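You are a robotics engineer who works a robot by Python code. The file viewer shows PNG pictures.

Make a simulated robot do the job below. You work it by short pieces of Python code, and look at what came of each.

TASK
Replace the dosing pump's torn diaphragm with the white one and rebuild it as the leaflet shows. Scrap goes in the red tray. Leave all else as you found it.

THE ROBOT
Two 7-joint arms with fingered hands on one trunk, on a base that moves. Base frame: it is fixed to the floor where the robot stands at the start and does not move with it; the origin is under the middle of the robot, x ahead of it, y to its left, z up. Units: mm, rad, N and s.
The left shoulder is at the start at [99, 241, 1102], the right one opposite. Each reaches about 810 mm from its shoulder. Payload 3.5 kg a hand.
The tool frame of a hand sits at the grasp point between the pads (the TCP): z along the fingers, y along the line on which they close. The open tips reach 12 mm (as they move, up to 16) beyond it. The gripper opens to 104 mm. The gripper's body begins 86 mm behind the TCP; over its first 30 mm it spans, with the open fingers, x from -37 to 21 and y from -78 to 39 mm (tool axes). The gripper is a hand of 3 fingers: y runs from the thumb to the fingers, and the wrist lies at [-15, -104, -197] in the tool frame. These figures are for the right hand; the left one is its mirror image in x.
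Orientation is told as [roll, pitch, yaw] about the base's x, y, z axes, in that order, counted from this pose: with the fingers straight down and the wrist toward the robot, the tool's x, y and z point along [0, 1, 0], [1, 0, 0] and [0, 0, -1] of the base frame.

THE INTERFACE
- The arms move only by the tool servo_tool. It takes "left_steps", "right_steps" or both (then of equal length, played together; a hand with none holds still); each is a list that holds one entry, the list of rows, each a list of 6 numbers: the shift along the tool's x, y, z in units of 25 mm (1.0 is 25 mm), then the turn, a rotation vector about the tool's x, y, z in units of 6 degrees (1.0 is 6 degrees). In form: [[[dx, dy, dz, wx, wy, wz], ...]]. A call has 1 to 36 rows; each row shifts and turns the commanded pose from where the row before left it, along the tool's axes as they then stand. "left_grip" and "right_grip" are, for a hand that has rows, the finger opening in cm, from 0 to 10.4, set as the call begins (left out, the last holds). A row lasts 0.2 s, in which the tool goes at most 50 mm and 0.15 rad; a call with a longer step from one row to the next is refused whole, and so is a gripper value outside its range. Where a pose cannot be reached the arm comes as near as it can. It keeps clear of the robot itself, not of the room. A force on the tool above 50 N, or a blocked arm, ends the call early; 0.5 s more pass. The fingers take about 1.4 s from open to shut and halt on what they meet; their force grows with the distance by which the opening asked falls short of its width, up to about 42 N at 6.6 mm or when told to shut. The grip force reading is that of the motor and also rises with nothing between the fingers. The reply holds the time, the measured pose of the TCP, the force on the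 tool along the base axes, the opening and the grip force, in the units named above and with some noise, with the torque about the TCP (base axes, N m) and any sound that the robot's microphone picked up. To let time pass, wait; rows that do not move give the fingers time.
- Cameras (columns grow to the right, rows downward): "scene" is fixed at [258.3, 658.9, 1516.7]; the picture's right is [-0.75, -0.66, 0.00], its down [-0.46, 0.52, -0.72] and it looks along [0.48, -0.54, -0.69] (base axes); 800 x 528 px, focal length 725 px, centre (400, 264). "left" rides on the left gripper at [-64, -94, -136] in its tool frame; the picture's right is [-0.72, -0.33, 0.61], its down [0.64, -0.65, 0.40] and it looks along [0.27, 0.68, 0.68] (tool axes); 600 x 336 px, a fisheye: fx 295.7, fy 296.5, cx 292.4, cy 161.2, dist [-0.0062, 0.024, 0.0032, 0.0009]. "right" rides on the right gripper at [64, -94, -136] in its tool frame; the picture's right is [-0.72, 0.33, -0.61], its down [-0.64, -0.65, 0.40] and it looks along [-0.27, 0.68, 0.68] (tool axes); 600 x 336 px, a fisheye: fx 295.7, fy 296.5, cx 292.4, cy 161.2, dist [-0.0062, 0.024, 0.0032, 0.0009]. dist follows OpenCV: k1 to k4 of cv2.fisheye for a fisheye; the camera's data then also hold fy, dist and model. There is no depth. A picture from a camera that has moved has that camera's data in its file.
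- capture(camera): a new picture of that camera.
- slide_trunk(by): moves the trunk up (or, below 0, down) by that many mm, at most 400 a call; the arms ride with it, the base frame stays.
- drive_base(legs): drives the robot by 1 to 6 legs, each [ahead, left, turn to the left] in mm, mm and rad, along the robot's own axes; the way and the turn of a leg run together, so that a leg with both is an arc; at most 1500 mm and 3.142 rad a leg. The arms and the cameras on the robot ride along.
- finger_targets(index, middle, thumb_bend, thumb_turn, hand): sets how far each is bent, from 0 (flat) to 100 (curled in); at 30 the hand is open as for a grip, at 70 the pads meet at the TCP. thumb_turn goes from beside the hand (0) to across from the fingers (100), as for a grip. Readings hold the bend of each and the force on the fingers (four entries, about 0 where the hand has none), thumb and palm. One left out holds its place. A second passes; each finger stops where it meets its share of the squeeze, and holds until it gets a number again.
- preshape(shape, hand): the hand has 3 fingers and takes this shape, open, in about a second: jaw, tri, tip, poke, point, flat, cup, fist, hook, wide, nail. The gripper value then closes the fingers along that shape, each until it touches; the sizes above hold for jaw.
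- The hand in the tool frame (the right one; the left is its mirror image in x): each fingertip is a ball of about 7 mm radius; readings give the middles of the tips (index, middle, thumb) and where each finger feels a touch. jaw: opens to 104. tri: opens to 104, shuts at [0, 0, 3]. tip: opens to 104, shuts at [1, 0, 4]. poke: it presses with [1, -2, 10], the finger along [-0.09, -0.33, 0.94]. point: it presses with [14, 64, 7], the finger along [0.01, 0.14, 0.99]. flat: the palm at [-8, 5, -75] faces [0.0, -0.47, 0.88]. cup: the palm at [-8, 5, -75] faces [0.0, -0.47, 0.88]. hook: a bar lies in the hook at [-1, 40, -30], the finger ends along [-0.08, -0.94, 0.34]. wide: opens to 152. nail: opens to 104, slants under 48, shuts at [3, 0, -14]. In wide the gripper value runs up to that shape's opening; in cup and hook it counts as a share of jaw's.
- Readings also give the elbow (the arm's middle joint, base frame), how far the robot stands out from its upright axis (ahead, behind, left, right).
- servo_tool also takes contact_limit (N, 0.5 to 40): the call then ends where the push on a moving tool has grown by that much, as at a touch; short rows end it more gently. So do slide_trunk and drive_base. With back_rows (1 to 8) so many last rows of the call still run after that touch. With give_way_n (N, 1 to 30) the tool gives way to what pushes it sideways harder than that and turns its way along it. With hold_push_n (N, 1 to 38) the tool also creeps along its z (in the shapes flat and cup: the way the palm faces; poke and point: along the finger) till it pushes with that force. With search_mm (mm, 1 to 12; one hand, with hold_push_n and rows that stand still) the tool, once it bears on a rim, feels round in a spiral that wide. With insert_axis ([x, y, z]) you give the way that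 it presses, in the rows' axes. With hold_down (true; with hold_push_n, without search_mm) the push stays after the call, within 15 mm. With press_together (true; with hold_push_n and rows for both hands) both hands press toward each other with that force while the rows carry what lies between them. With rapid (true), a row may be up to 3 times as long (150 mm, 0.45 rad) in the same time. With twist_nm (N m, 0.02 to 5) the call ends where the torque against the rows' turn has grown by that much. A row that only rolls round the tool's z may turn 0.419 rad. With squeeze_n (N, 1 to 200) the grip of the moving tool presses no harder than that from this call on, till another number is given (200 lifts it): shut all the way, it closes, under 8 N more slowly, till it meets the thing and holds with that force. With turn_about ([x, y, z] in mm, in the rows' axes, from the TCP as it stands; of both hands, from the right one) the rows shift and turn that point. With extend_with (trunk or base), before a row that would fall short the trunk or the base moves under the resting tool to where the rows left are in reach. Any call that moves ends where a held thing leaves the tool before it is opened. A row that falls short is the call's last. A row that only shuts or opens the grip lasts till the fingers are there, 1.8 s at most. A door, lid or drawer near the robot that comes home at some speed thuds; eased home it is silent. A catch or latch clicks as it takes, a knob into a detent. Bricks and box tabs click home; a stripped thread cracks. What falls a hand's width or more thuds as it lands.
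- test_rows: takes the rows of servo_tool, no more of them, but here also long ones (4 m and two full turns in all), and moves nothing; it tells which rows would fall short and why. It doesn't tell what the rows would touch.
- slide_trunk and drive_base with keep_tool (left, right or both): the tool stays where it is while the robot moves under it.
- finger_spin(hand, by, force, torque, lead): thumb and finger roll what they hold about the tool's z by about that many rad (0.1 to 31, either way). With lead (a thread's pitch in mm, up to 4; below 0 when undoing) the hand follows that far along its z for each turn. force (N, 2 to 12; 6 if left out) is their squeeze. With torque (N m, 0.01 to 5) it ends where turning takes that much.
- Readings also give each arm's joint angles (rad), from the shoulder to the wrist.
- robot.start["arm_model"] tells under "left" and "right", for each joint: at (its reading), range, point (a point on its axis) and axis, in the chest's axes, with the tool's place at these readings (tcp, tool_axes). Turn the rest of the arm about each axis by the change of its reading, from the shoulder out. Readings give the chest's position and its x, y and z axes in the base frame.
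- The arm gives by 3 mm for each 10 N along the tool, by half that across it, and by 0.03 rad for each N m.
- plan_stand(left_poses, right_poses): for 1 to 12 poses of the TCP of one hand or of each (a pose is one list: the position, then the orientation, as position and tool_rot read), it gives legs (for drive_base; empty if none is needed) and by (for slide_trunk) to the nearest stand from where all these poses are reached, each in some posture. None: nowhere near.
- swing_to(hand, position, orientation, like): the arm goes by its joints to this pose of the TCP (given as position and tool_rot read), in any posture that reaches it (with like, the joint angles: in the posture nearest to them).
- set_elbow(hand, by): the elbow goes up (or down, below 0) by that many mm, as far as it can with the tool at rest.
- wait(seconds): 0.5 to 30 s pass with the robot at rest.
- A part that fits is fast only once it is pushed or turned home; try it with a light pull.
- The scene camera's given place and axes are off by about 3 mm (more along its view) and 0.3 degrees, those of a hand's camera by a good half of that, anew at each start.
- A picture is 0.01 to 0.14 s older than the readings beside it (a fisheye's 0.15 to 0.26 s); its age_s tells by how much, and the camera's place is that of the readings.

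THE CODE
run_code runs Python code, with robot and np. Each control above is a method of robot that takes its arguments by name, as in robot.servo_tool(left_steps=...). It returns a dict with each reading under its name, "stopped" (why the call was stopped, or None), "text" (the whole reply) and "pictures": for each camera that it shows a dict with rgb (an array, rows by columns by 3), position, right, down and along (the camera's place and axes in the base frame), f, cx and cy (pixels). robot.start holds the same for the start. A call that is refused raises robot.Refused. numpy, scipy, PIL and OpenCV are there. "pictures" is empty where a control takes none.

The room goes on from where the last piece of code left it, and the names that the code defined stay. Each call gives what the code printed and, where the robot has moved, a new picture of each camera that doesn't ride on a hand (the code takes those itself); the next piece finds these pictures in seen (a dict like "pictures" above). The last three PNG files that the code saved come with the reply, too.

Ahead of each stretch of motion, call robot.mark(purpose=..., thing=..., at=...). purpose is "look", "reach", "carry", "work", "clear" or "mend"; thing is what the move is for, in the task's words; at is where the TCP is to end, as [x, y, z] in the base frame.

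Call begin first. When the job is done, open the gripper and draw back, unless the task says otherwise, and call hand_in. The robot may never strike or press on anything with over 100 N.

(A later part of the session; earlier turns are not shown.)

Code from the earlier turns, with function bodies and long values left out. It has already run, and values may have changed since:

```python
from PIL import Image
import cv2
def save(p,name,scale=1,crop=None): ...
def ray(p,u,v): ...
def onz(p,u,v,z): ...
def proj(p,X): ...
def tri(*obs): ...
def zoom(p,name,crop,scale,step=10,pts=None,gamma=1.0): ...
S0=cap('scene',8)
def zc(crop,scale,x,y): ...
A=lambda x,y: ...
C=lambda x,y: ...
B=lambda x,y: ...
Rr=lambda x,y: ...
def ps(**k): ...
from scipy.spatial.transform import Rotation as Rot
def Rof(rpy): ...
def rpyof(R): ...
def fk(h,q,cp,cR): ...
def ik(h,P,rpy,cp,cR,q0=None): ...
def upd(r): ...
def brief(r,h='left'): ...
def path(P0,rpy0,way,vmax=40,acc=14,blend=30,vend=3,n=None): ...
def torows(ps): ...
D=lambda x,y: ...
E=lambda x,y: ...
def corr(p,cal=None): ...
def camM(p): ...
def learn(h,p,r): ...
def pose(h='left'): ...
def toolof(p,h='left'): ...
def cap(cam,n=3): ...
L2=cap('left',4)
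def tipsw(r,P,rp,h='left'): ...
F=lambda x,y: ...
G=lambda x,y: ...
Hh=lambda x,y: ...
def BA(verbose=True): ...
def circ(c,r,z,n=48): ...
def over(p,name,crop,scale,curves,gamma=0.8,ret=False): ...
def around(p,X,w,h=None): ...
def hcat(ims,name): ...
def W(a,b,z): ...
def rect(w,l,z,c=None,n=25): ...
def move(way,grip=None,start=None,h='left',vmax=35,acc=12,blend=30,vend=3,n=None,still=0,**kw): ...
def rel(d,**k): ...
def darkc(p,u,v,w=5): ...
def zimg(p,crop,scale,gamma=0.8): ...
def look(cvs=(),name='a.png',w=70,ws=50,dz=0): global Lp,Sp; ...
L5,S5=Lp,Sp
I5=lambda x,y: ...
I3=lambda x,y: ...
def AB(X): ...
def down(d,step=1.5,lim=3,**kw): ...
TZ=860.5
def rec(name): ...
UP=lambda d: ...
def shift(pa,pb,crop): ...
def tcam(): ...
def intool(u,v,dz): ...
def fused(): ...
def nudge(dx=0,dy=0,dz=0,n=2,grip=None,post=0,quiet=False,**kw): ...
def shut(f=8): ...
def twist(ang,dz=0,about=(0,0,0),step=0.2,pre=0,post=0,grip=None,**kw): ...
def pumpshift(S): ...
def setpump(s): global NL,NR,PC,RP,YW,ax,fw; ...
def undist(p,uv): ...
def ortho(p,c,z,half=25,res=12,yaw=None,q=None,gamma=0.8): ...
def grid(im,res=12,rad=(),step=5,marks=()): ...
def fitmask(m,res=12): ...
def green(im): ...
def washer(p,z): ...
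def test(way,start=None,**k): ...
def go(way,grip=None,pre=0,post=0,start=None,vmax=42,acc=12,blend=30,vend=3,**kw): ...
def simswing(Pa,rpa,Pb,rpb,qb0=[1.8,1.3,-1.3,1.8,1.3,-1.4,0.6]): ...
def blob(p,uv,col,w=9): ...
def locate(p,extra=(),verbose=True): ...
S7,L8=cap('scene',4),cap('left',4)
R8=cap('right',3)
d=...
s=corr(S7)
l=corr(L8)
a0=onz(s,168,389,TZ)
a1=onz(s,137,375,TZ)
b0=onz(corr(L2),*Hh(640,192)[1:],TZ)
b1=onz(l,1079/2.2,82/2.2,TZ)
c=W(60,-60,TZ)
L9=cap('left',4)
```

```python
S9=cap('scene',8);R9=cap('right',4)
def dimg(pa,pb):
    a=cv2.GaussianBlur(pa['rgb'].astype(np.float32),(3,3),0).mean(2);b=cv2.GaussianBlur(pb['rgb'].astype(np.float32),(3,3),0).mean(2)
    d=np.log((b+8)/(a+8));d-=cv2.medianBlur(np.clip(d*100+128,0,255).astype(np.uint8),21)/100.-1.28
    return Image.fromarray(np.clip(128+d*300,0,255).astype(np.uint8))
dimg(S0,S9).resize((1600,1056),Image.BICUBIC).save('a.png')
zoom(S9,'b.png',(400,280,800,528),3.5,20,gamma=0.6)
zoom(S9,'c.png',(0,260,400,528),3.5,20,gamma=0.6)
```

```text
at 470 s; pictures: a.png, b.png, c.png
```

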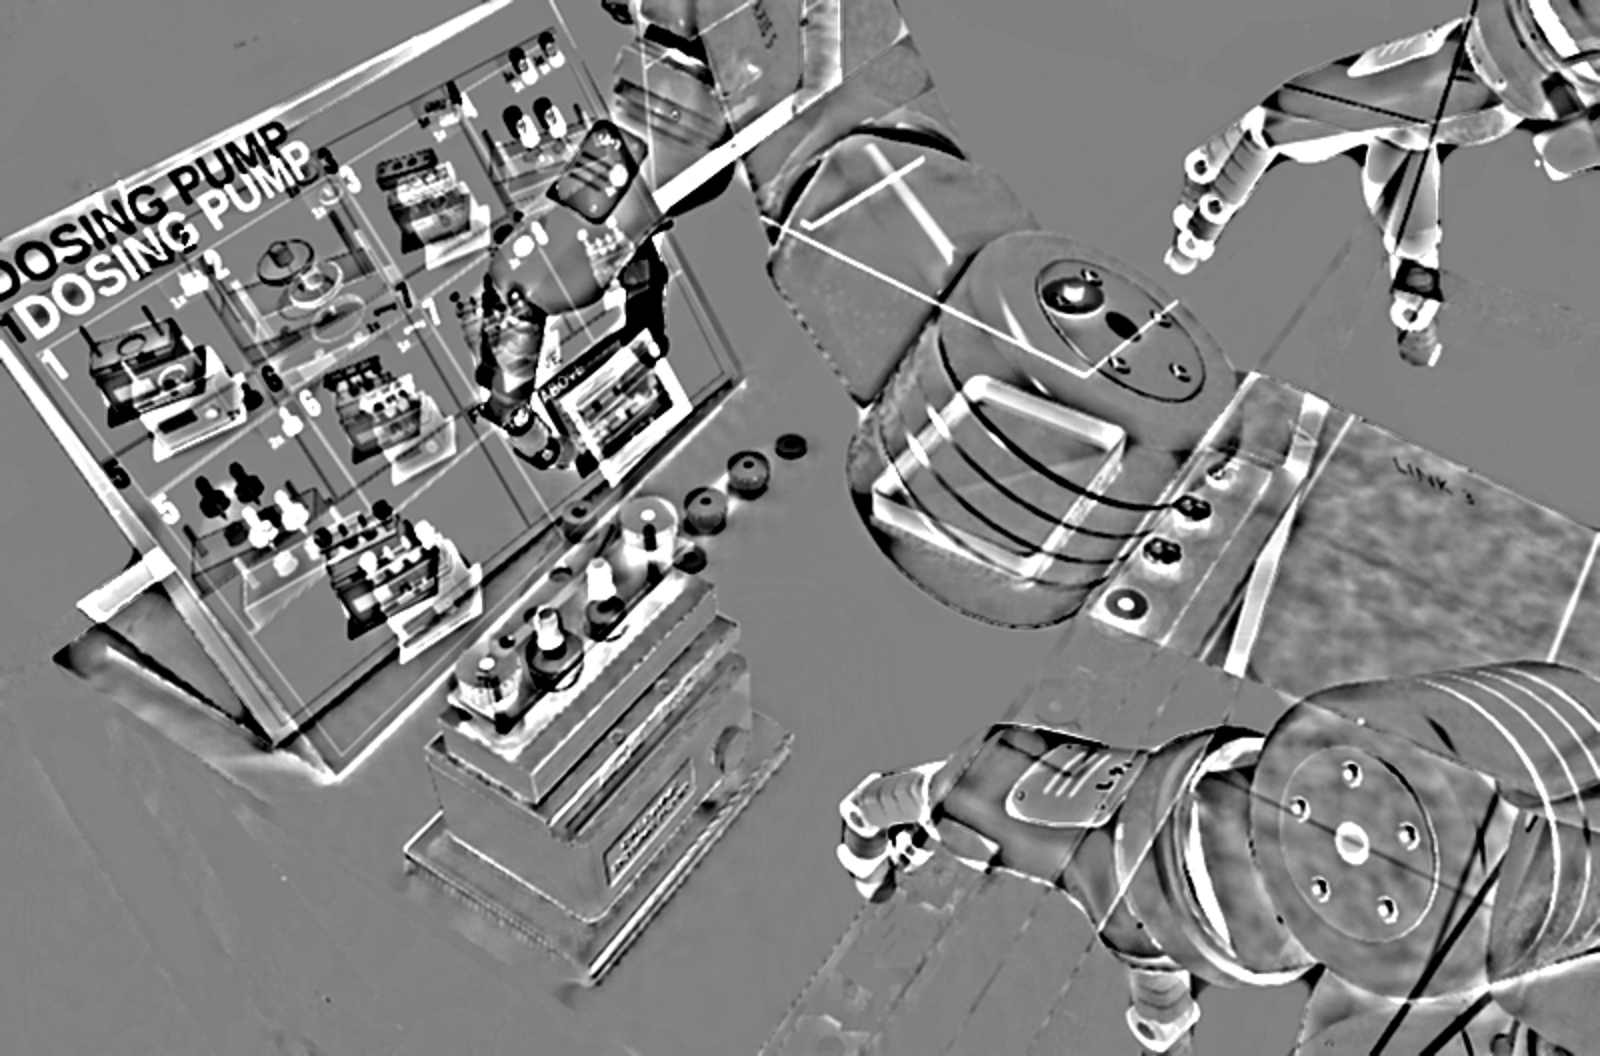

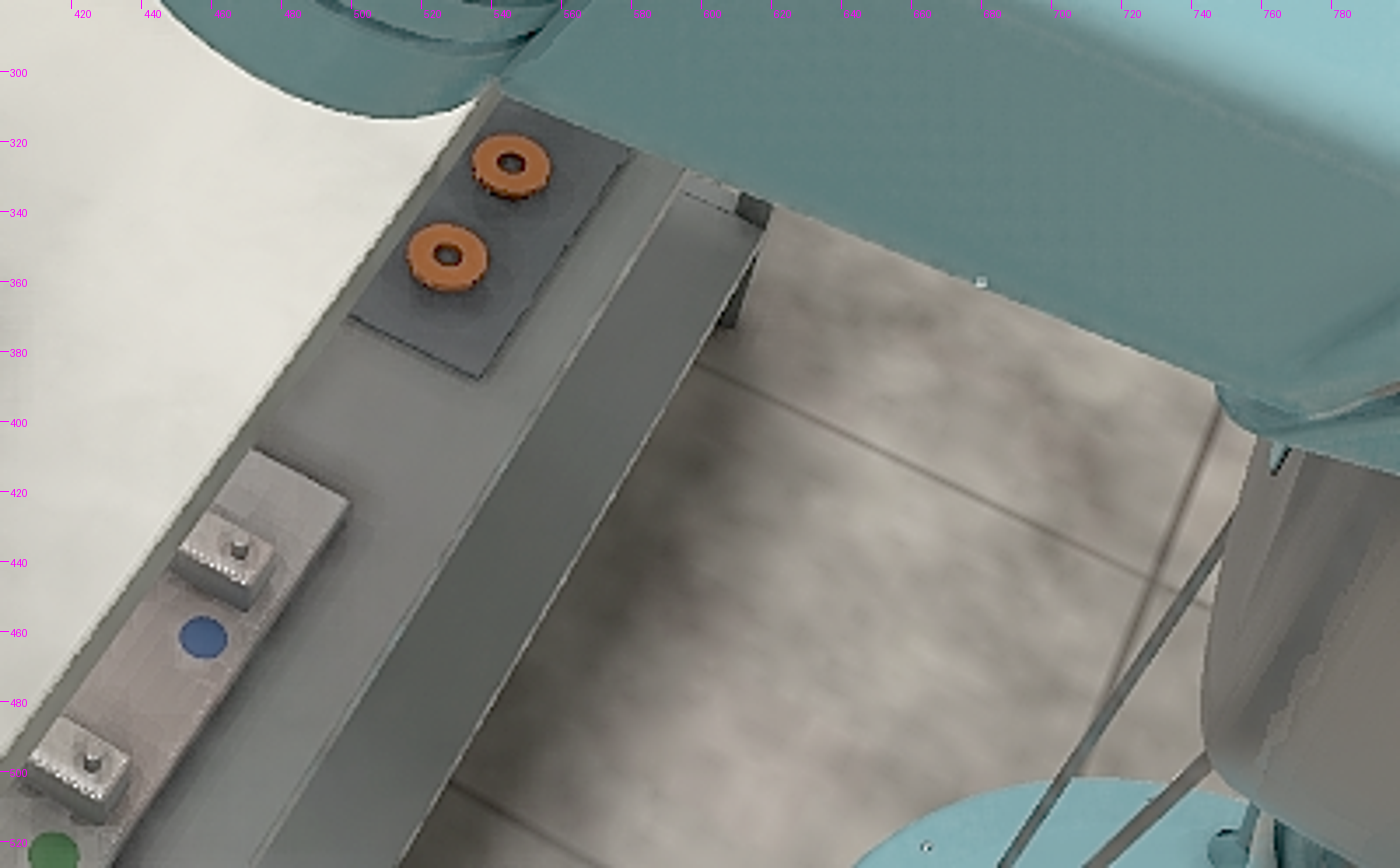

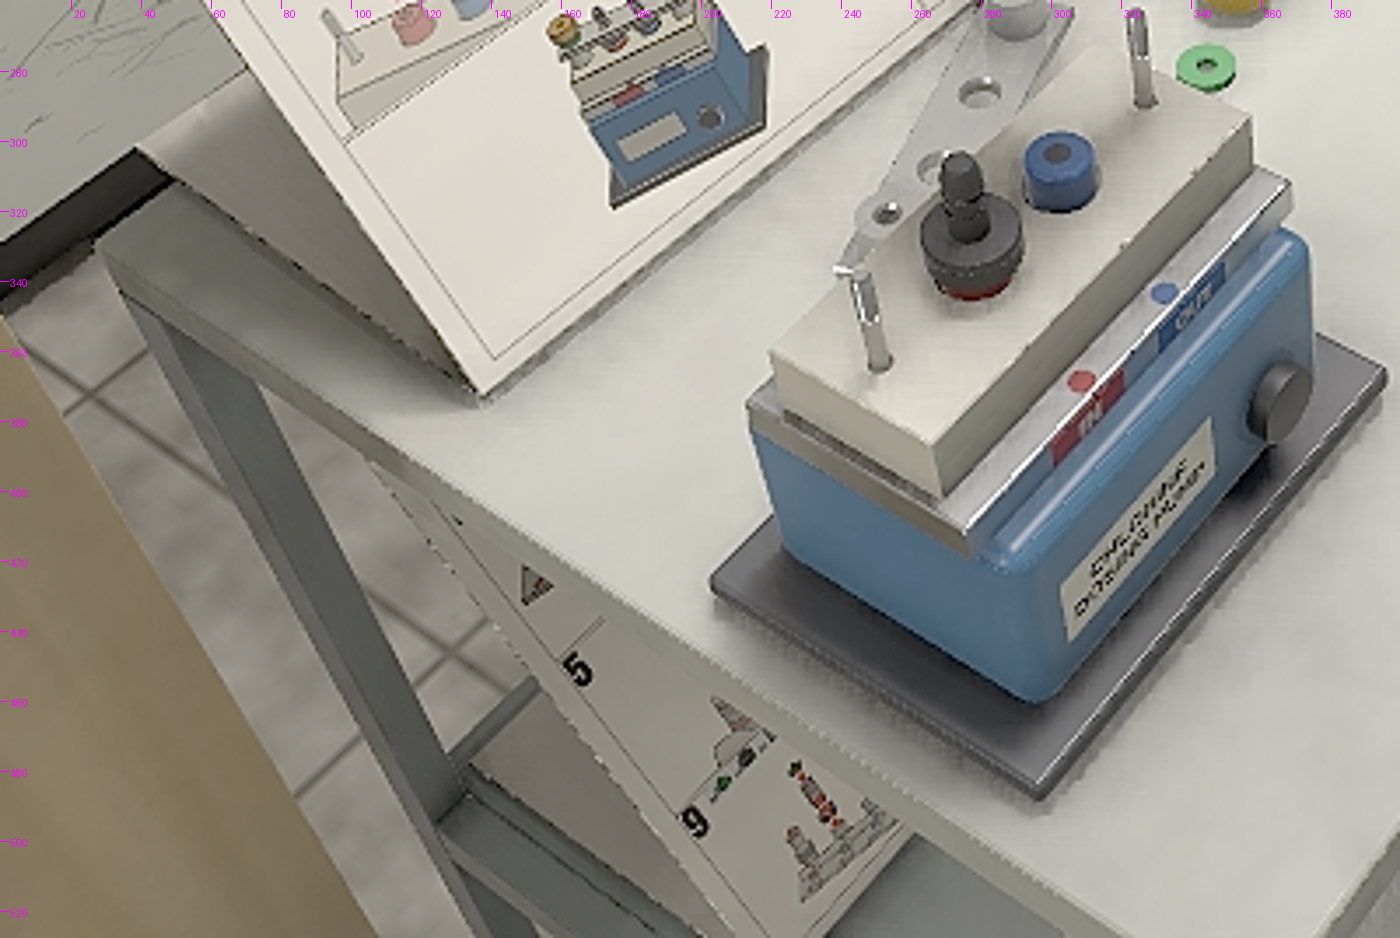

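```python
c=W(80,-350,TZ)
def om(p):
    o=ortho(p,c,TZ,half=(520,290),res=0.75);return grid(o,res=0.75,step=100)
ims=[om(p) for p in (S7,S9,L8,L9,R8)]
o=Image.new('RGB',(ims[0].width*2,ims[0].height*3))
for i,im in enumerate(ims): o.paste(im,((i%2)*im.width,(i//2)*im.height))
o.save('a.png')
hcat([zimg(L9,(130,0,440,336),2.6,0.7),zimg(L5,(130,0,440,336),2.6,0.7)],'b.png')
hcat([zimg(L8,(0,0,300,336),2.6,0.7),zimg(L2,(0,0,300,336),2.6,0.7)],'c.png')
```

```text
at 470 s; pictures: a.png, b.png, c.png
```

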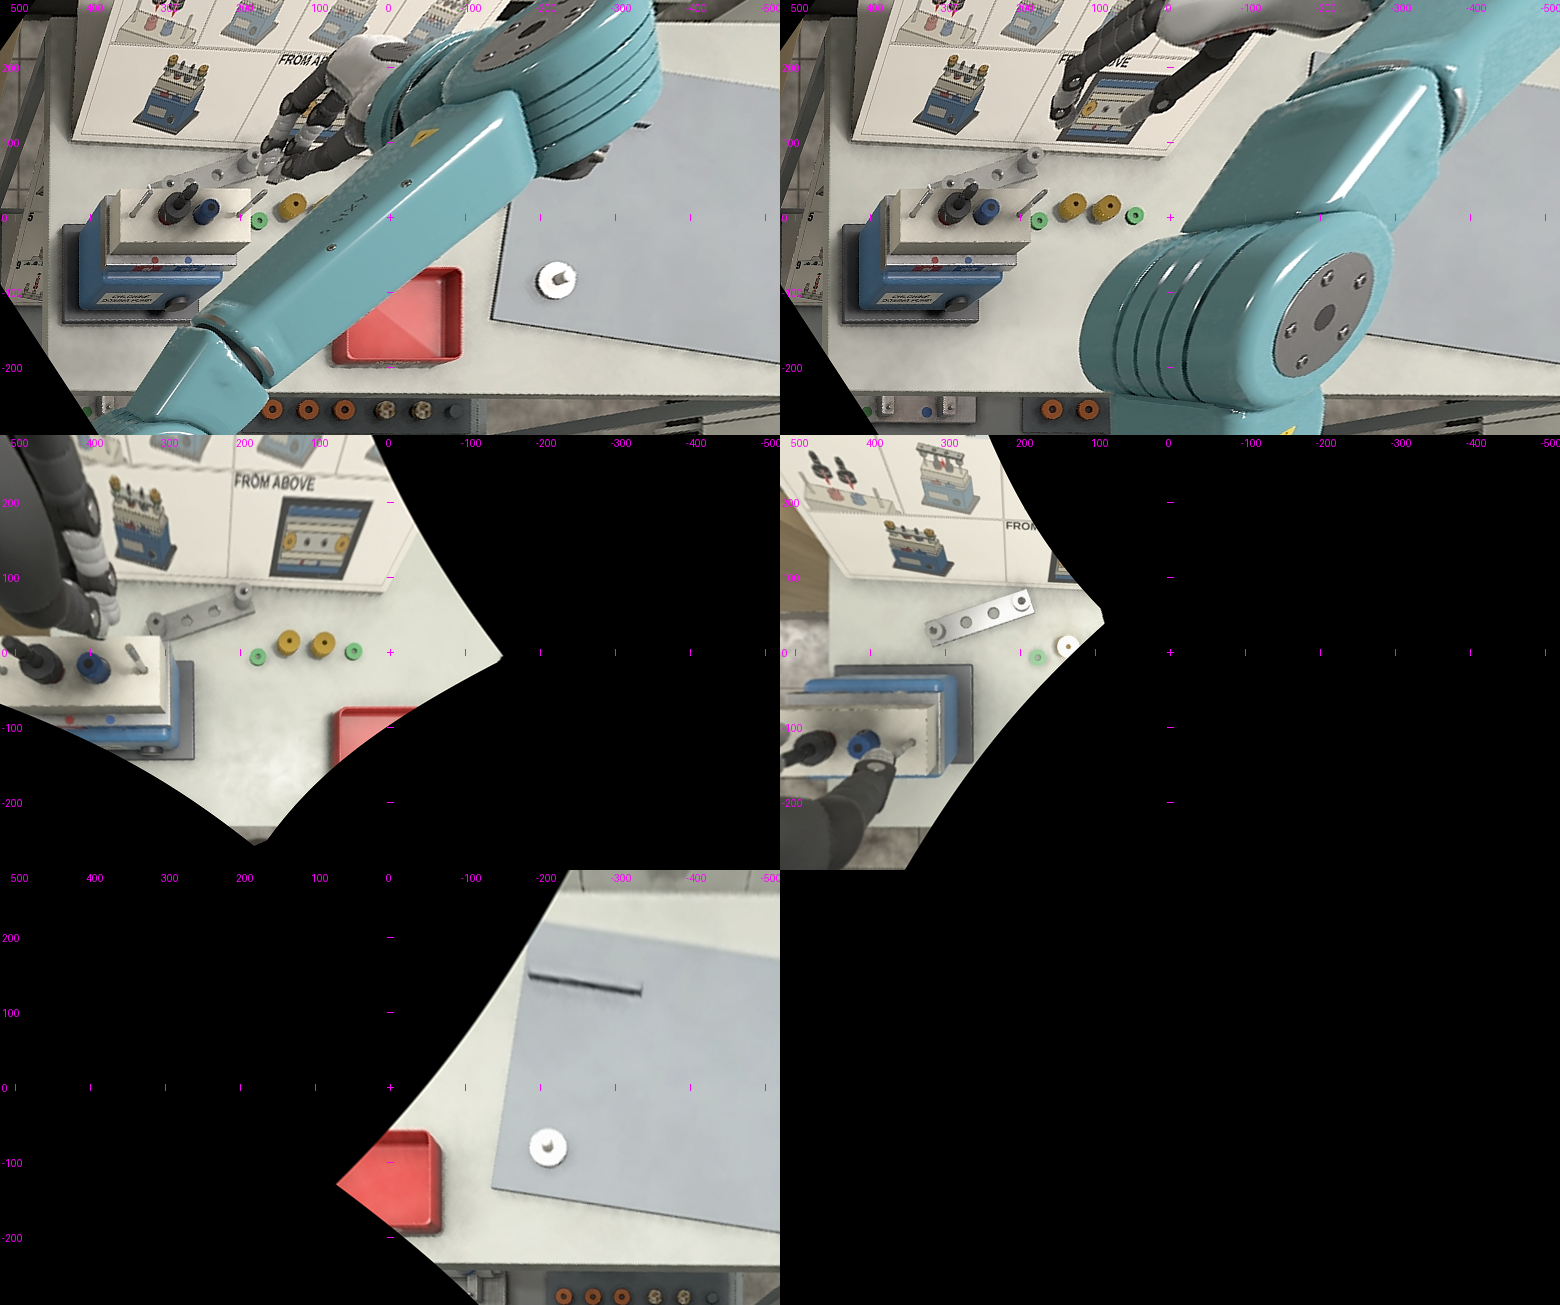

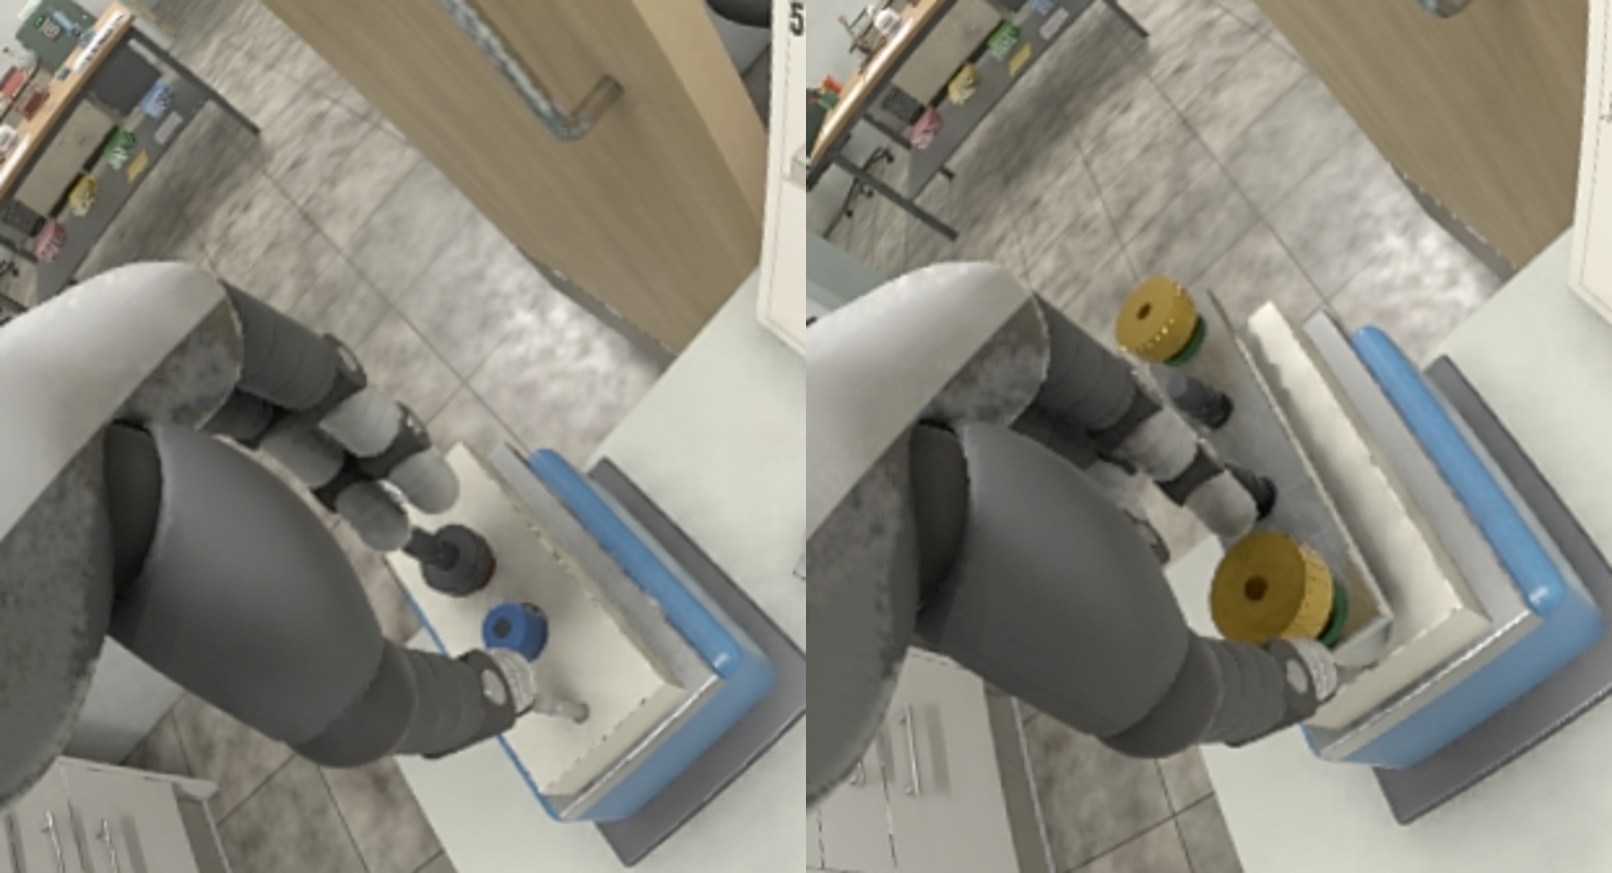

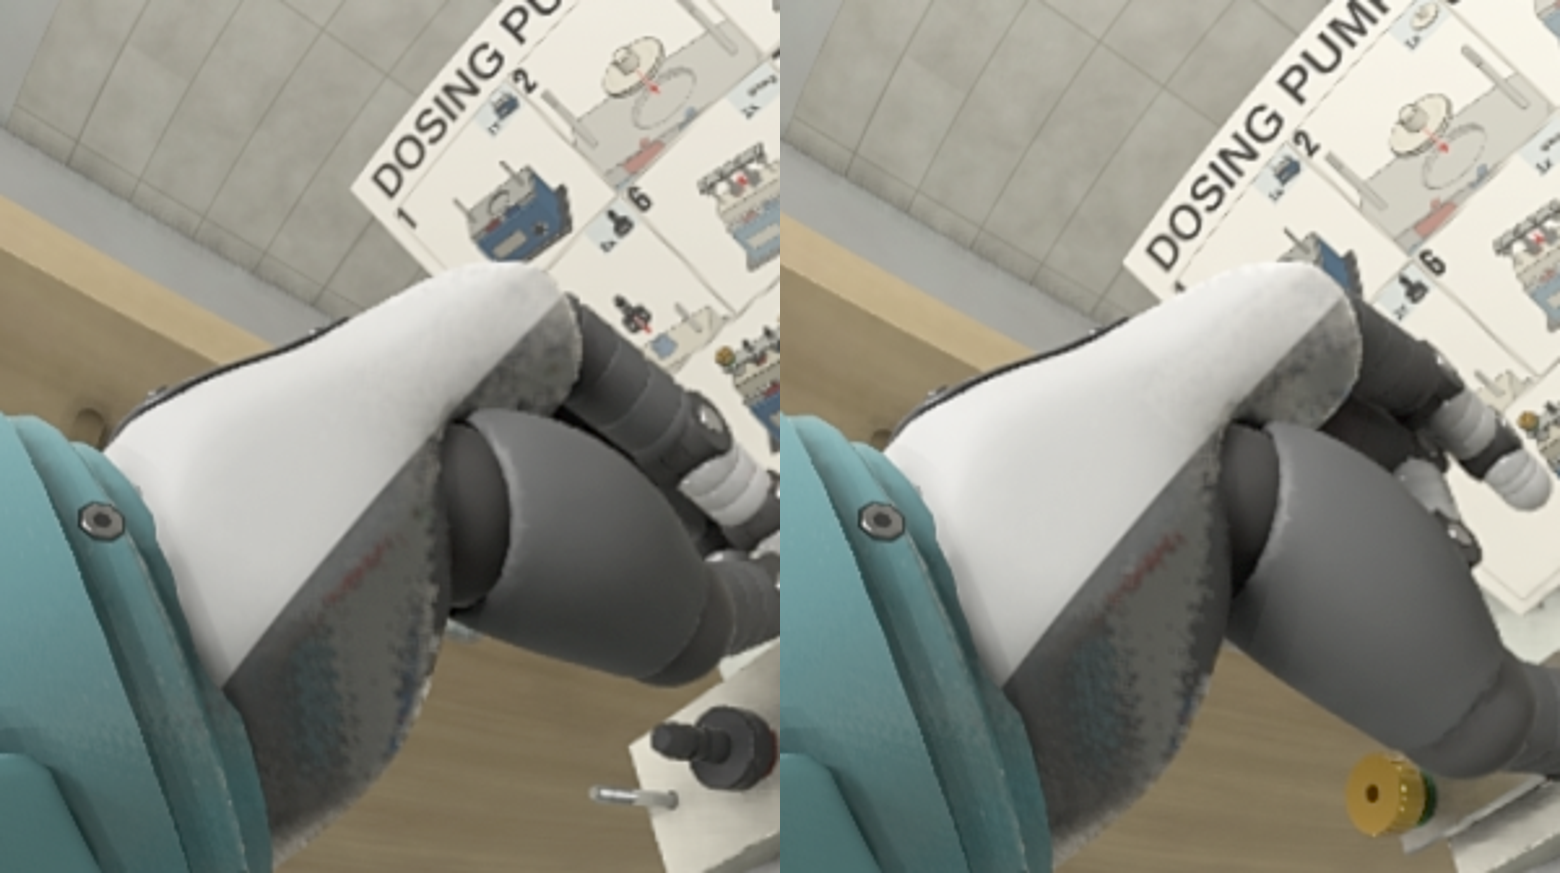

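```python
for z in (15,50,80,110,150,200,300):
    out=[]
    for rp_ in ([0,0,0],[0,0.45,0],[0,-0.45,0],[0,0.45,1.5],[0,0.45,-1.5]):
        try: out.append(robot.plan_stand(left_poses=[[400,600,z]+rp_])['text'].replace('\n',' '))
        except Exception as e: out.append(str(e))
    print(z,out)
```

```text
15 ['legs: None by: None', 'legs: None by: None', 'legs: None by: None', 'legs: None by: None', 'legs: None by: None']
50 ['legs: None by: None', 'legs: None by: None', 'legs: None by: None', 'legs: None by: None', 'legs: None by: None']
80 ['legs: None by: None', 'legs: None by: None', 'legs: None by: None', 'legs: None by: None', 'legs: None by: None']
110 ['legs: None by: None', 'legs: None by: None', 'legs: None by: None', 'legs: None by: None', 'legs: None by: None']
150 ['legs: None by: None', 'legs: None by: None', 'legs: None by: None', 'legs: None by: None', 'legs: None by: None']
200 ['legs: None by: None', 'legs: None by: None', 'legs: None by: None', 'legs: None by: None', 'legs: None by: None']
300 ['legs: [[0.0, 375.0, 0.0]] by: -100.0', 'legs: [[75.0, 375.0, 0.0]] by: -100.0', 'legs: None by: None', 'legs: [[75.0, 375.0, 0.0]] by: -100.0', 'legs: [[75.0, 375.0, 0.0]] by: -100.0']
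at 470 s; pictures: scene
```

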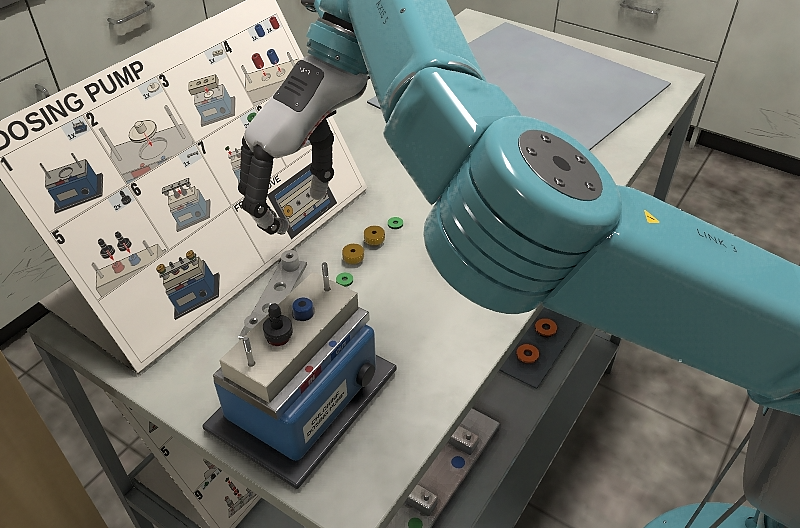

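```python
robot.mark(purpose='mend',thing='find the fallen nozzle left of the cart',at=[560,690,1070])
way=[((600,500,1090),(0,0,1.1)),((545,690,1060),(0,0,0.8))]
r=go(way,vmax=40,acc=15,blend=80)
L10=cap('left',6);S10=cap('scene',4);zoom(L10,'a.png',(0,0,600,336),2.6,20,gamma=0.7)
```

```text
t 473.5 stop: None | P [546.4, 690.4, 1059.4] rot [-0.001, -0.002, 0.798] F [-0.9, -0.7, -0.3] T [0.03, 0.03, -0.03] gap 40.3 gf 0.0 
    tips [[-6.0, 27.3, 4.0], [10.3, 27.2, 4.1], [0.0, -27.8, 3.1]] ff [0.0, 0.0, 0.0, 0.0, 0.1, 0.0]
    > left joints allow a turn about the tool's z of: [0.698, -1.396]
    rows 13 camP [ 546.   689.6 1058.6] [-0.0002, -0.0011, 0.7975] q [2.705, 1.539, -1.899, 1.117, 1.131, -1.477, 0.265]
at 474 s; pictures: scene, a.png
```

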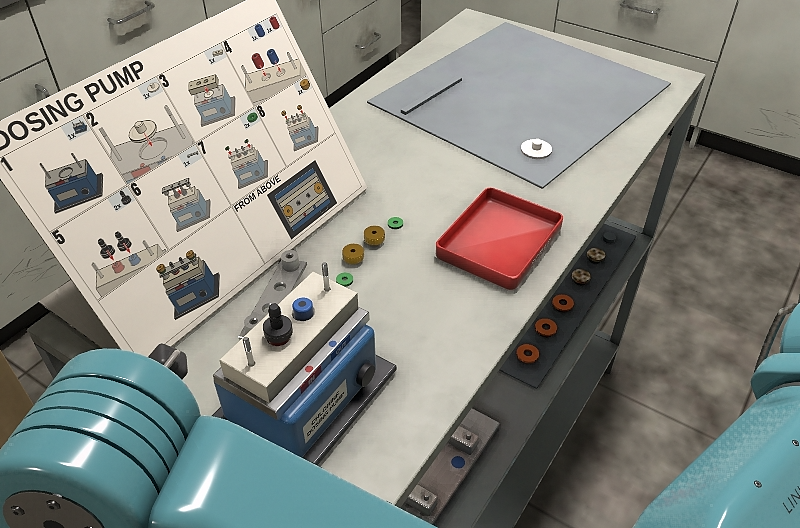

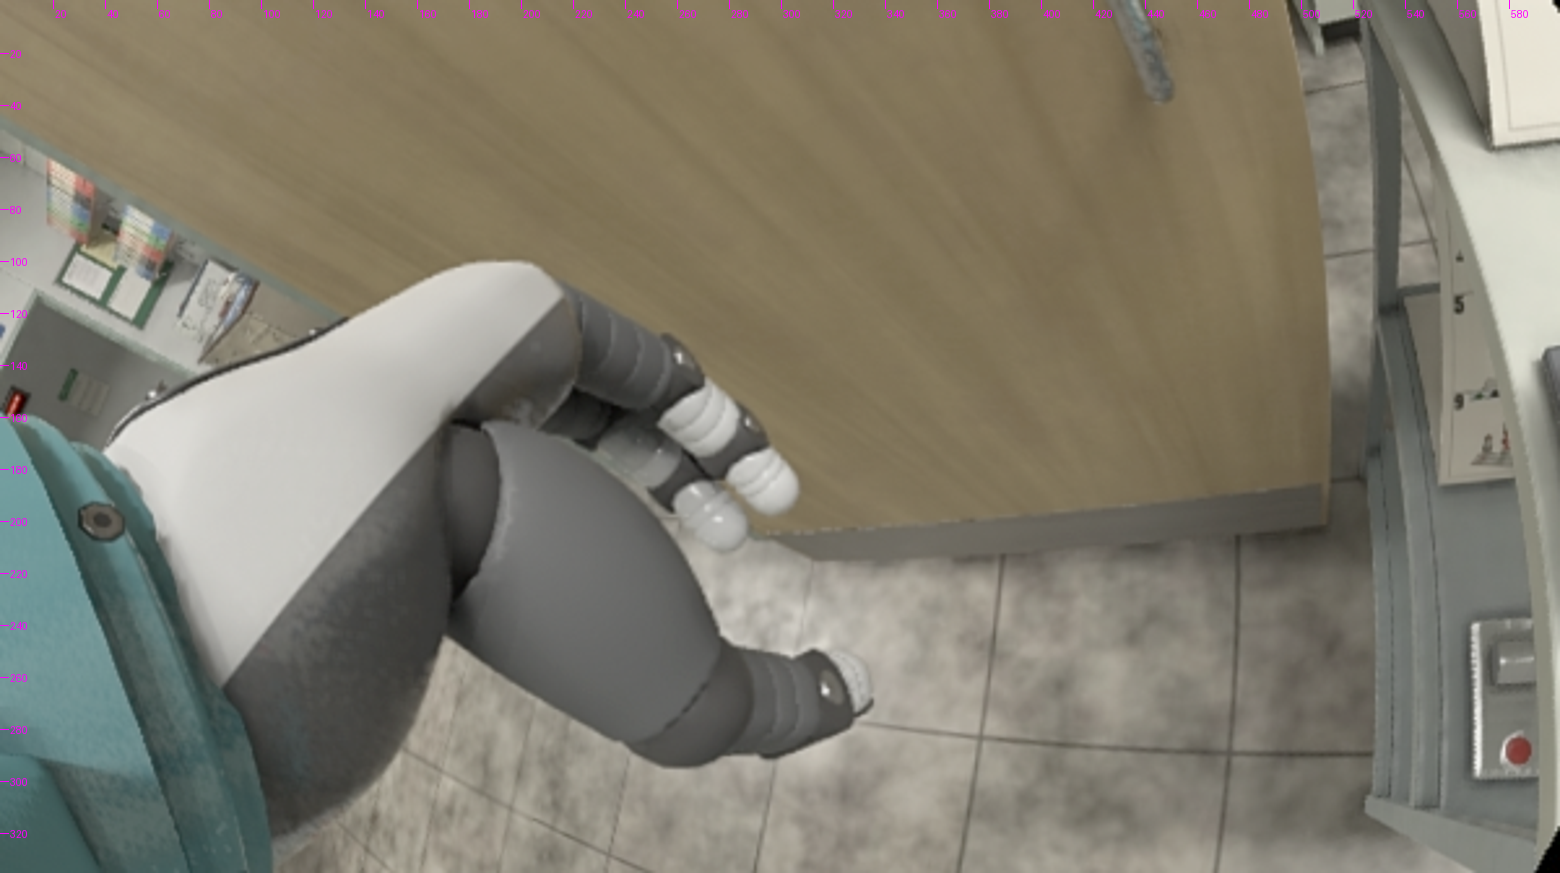

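```python
way=[((600,640,1050),(0,0,-0.35))]
r=go(way,vmax=40,acc=15)
L11=cap('left',6);S11=cap('scene',4);zoom(L11,'a.png',(0,0,600,336),2.6,20,gamma=0.7)
zoom(R9,'b.png',(0,0,600,336),2.6,20,gamma=0.6)
dimg(S0,S10).resize((1600,1056),Image.BICUBIC).save('c.png')
```

```text
left hand would fall short: row 11 (row 11: the arm is stretched; short by 4.0 mm and 0.07 rad; no clear posture reaches the last pose from here; it does with the base 71.0 mm ahead and 71.0 to the left; it does with the tool turned by [0.489, -0.175, 0.0] rad about the base axes; with extend_with the robot looks for a place from which the rows are in reach)
Traceback (most recent call last):
  File "code62", line 3, in <module>
    r=go(way,vmax=40,acc=15)
  File "code47", line 11, in go
    assert test(way,start,vmax=vmax,acc=acc,blend=blend,vend=vend),'rows fall short; nothing moved'
           ~~~~^^^^^^^^^^^^^^^^^^^^^^^^^^^^^^^^^^^^^^^^^^^^^^^^^^^
AssertionError: rows fall short; nothing moved
at 474 s; pictures: scene
```

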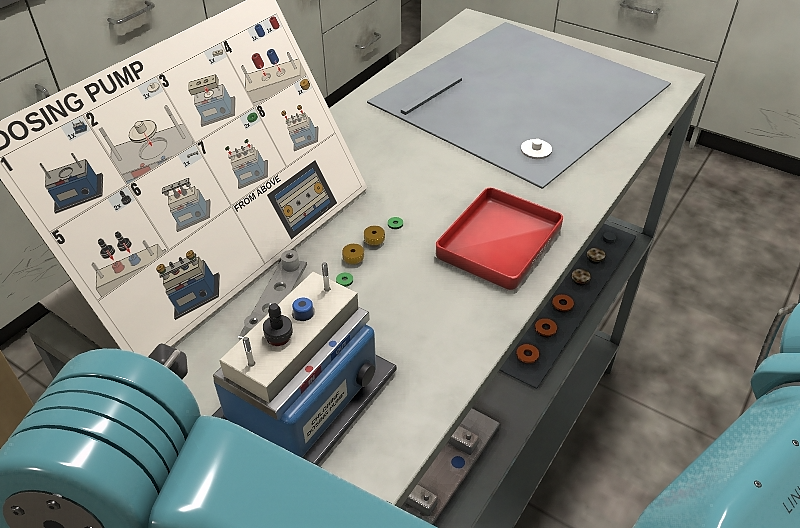

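```python
way=[((500,600,1040),(0,0,-0.3))]
r=go(way,vmax=40,acc=15)
L11=cap('left',6);S11=cap('scene',4);zoom(L11,'a.png',(0,0,600,336),2.6,20,gamma=0.7)
zoom(R9,'b.png',(0,0,600,336),2.6,20,gamma=0.6)
dimg(S0,S10).resize((1600,1056),Image.BICUBIC).save('c.png')
```

```text
t 476.5 stop: None | P [500.3, 601.3, 1042.3] rot [-0.001, 0.004, -0.3] F [-0.3, 0.4, 0.0] T [0.02, 0.01, 0.01] gap 40.3 gf 0.1 
    tips [[-6.0, 27.3, 4.0], [10.3, 27.2, 4.1], [0.0, -27.8, 3.1]] ff [0.0, 0.0, 0.1, 0.1, 0.0, 0.0]
    > left joints allow a turn about the tool's z of: [0.698, -1.745]
    rows 12 camP [ 497.6  599.9 1040. ] [-0.0029, 0.0032, -0.3019] q [2.676, 1.695, -1.752, 1.189, 1.667, -1.719, -0.73]
at 476 s; pictures: scene, a.png, b.png, c.png
```

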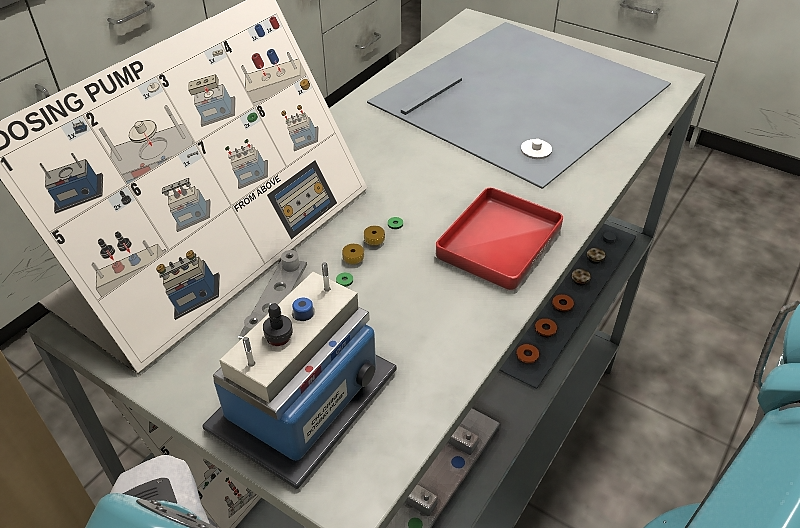

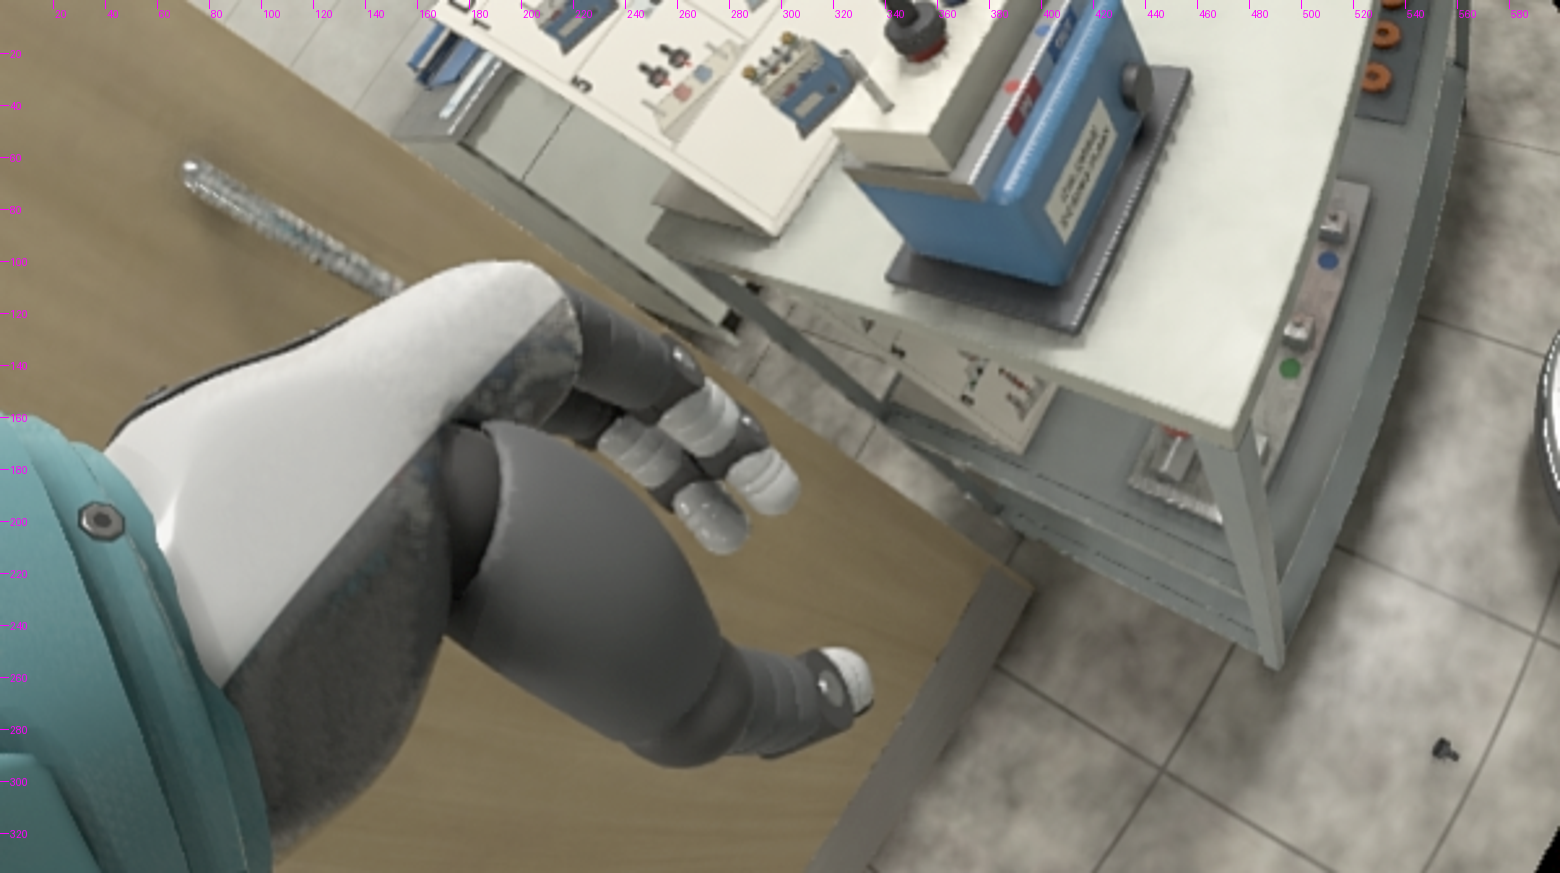

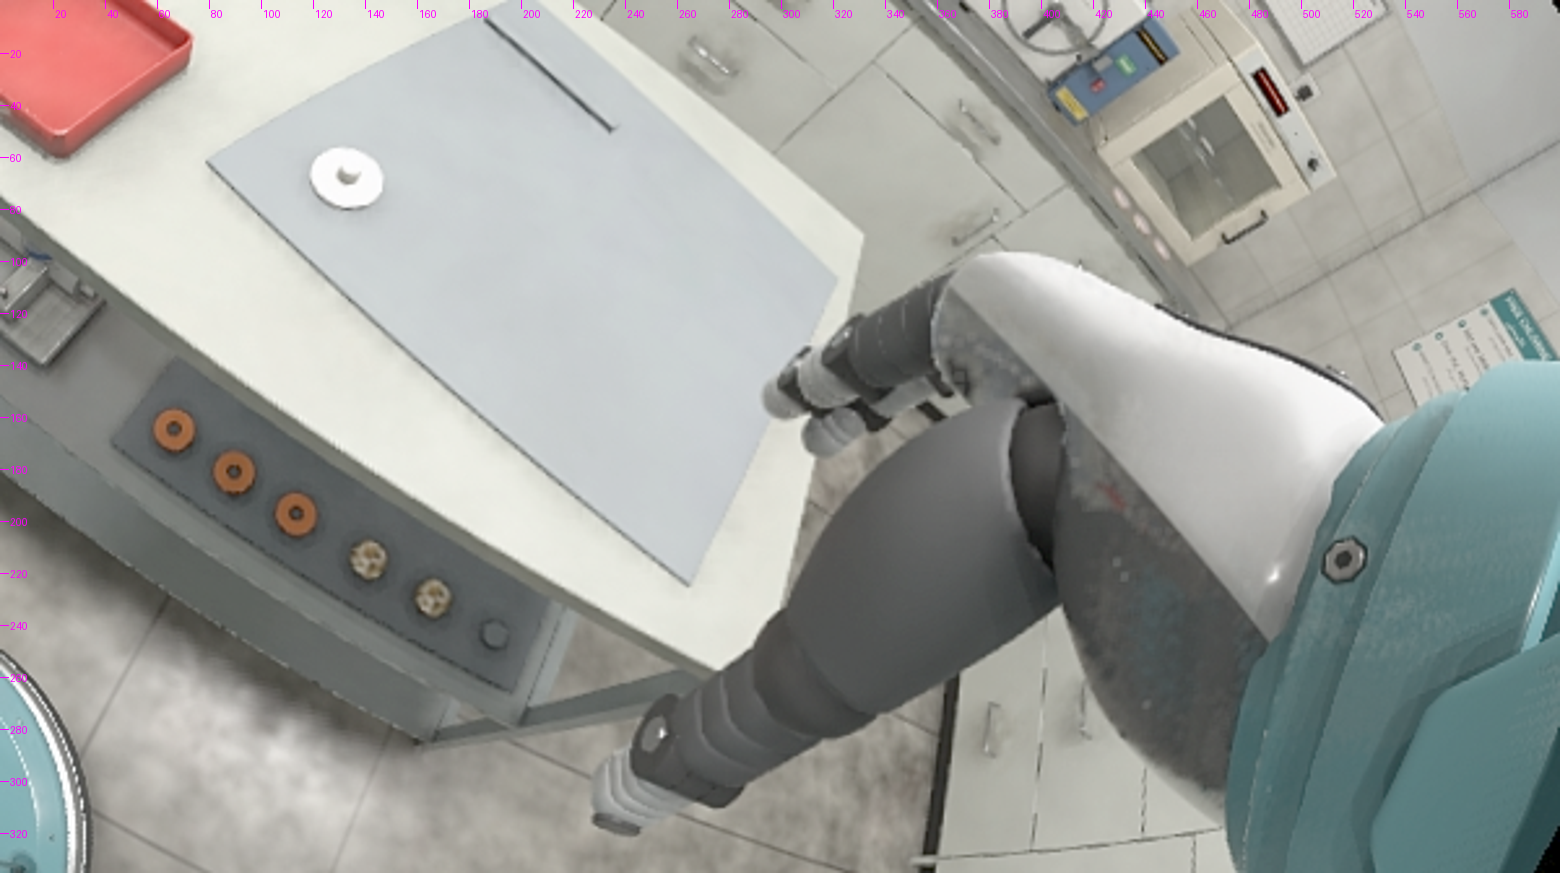

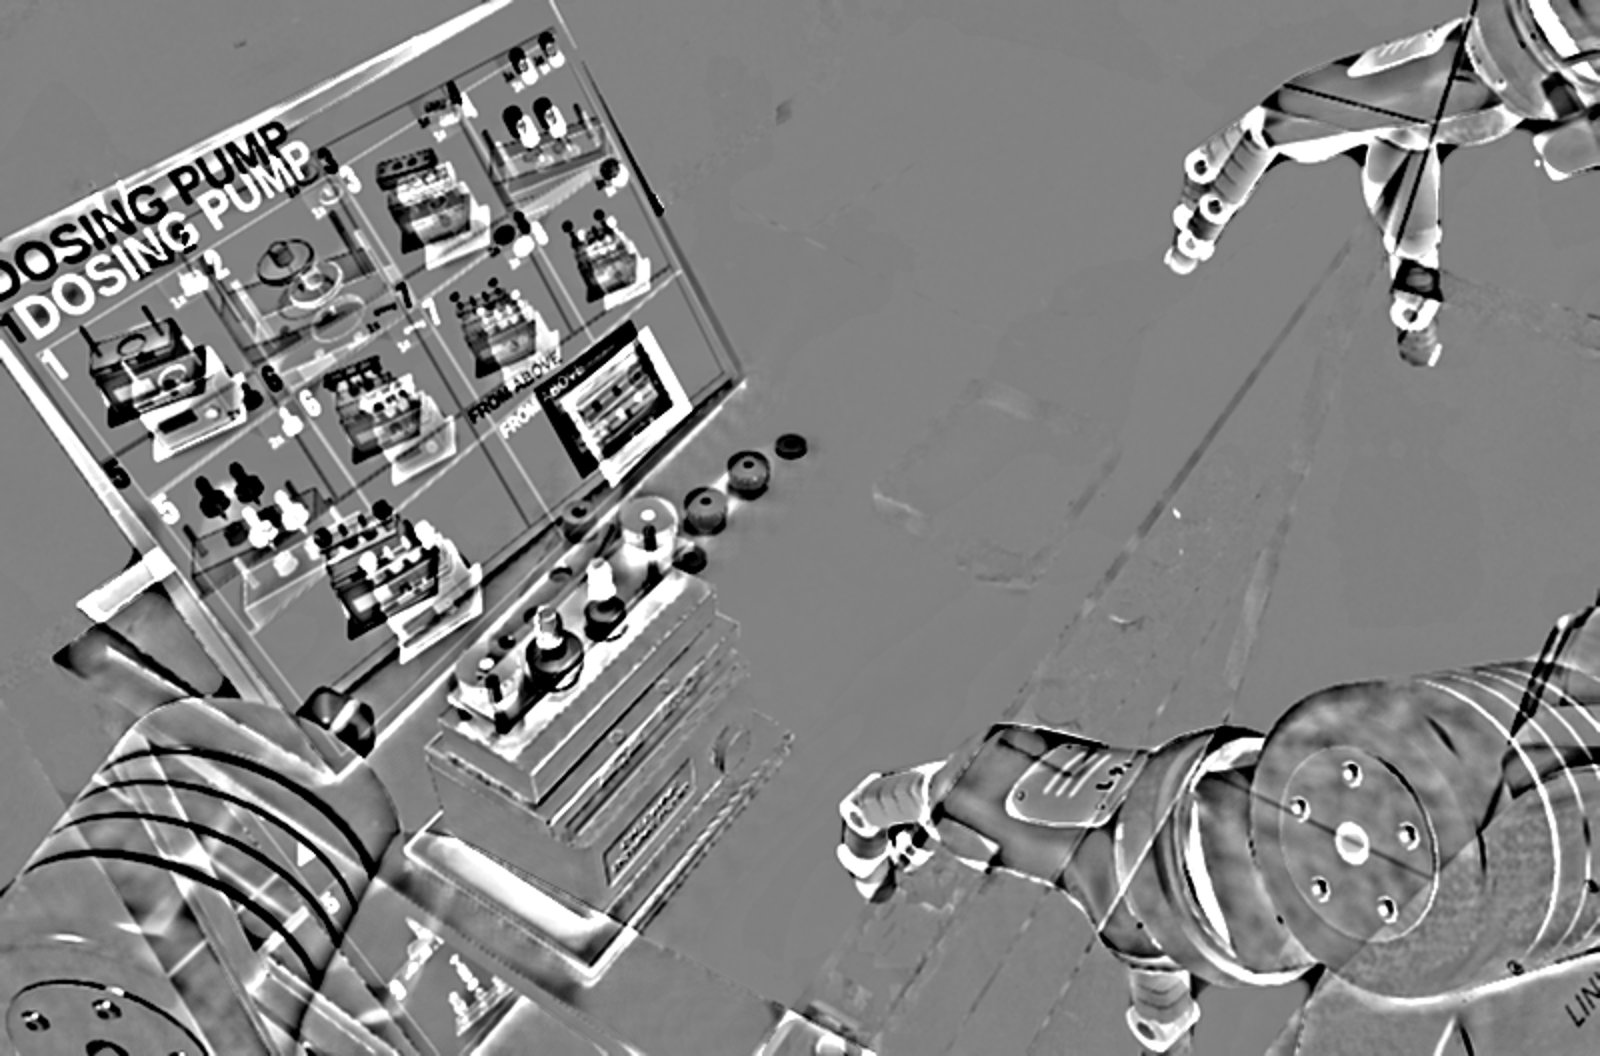

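```python
l=corr(L11);NZ=onz(l,555.2,288,12);print('nozzle',NZ)
print('cart leg',onz(l,490,256,0),'door corner',onz(l,396,226,0),'door far',onz(l,333,335,0))
l=corr(L10);print('door',onz(l,510,202,0),onz(l,313,215,0))
hcat([zimg(L11,(535,270,575,306),16,0.6)],'a.png')
def probe(P1,rp1):
    P,rp=fused();R=Rof(rp);R1=Rof(rp1)
    rows=[list(np.r_[R.T@(np.array(P1)-P)/25,Rot.from_matrix(R.T@R1).as_rotvec()/np.radians(6)])]
    try: return robot.test_rows(left_steps=[[[float(x) for x in rows[0]]]])['text'].split('\n')[0]
    except Exception as e: return str(e)
for z in (15,60,100,140,180,220):
    print(z,probe([400,260,z],[0,0.49,0]))
```

```text
nozzle [231.46 420.34  12.  ]
cart leg [500.63 462.43   0.  ] door corner [897.03 587.78   0.  ] door far [ 789.36 1124.31    0.  ]
door [886.79 583.03   0.  ] [ 733.69 1509.57    0.  ]
15 left hand would fall short: row 1 (row 1: the arm is stretched; short by 373.0 mm and 0.192 rad; no clear posture reaches the last pose from here; with extend_with the robot looks for a place from which the rows are in reach)
60 left hand would fall short: row 1 (row 1: the arm is stretched; short by 319.0 mm and 0.175 rad; no clear posture reaches the last pose from here; with extend_with the robot looks for a place from which the rows are in reach)
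100 left hand would fall short: row 1 (row 1: the arm is stretched; short by 272.0 mm and 0.157 rad; no clear posture reaches the last pose from here; with extend_with the robot looks for a place from which the rows are in reach)
140 left hand would fall short: row 1 (row 1: the arm is stretched; short by 225.0 mm and 0.14 rad; no clear posture reaches the last pose from here; with extend_with the robot looks for a place from which the rows are in reach)
180 left hand would fall short: row 1 (row 1: the arm is stretched; short by 177.0 mm and 0.105 rad; the last pose is in reach with the trunk moved by -150.0 mm; with extend_with the robot looks for a place from which the rows are in reach)
220 left hand would fall short: row 1 (row 1: the arm is stretched; short by 129.0 mm and 0.087 rad; the last pose is in reach with the trunk moved by -150.0 mm; with extend_with the robot looks for a place from which the rows are in reach)
at 476 s; pictures: scene, a.png
```

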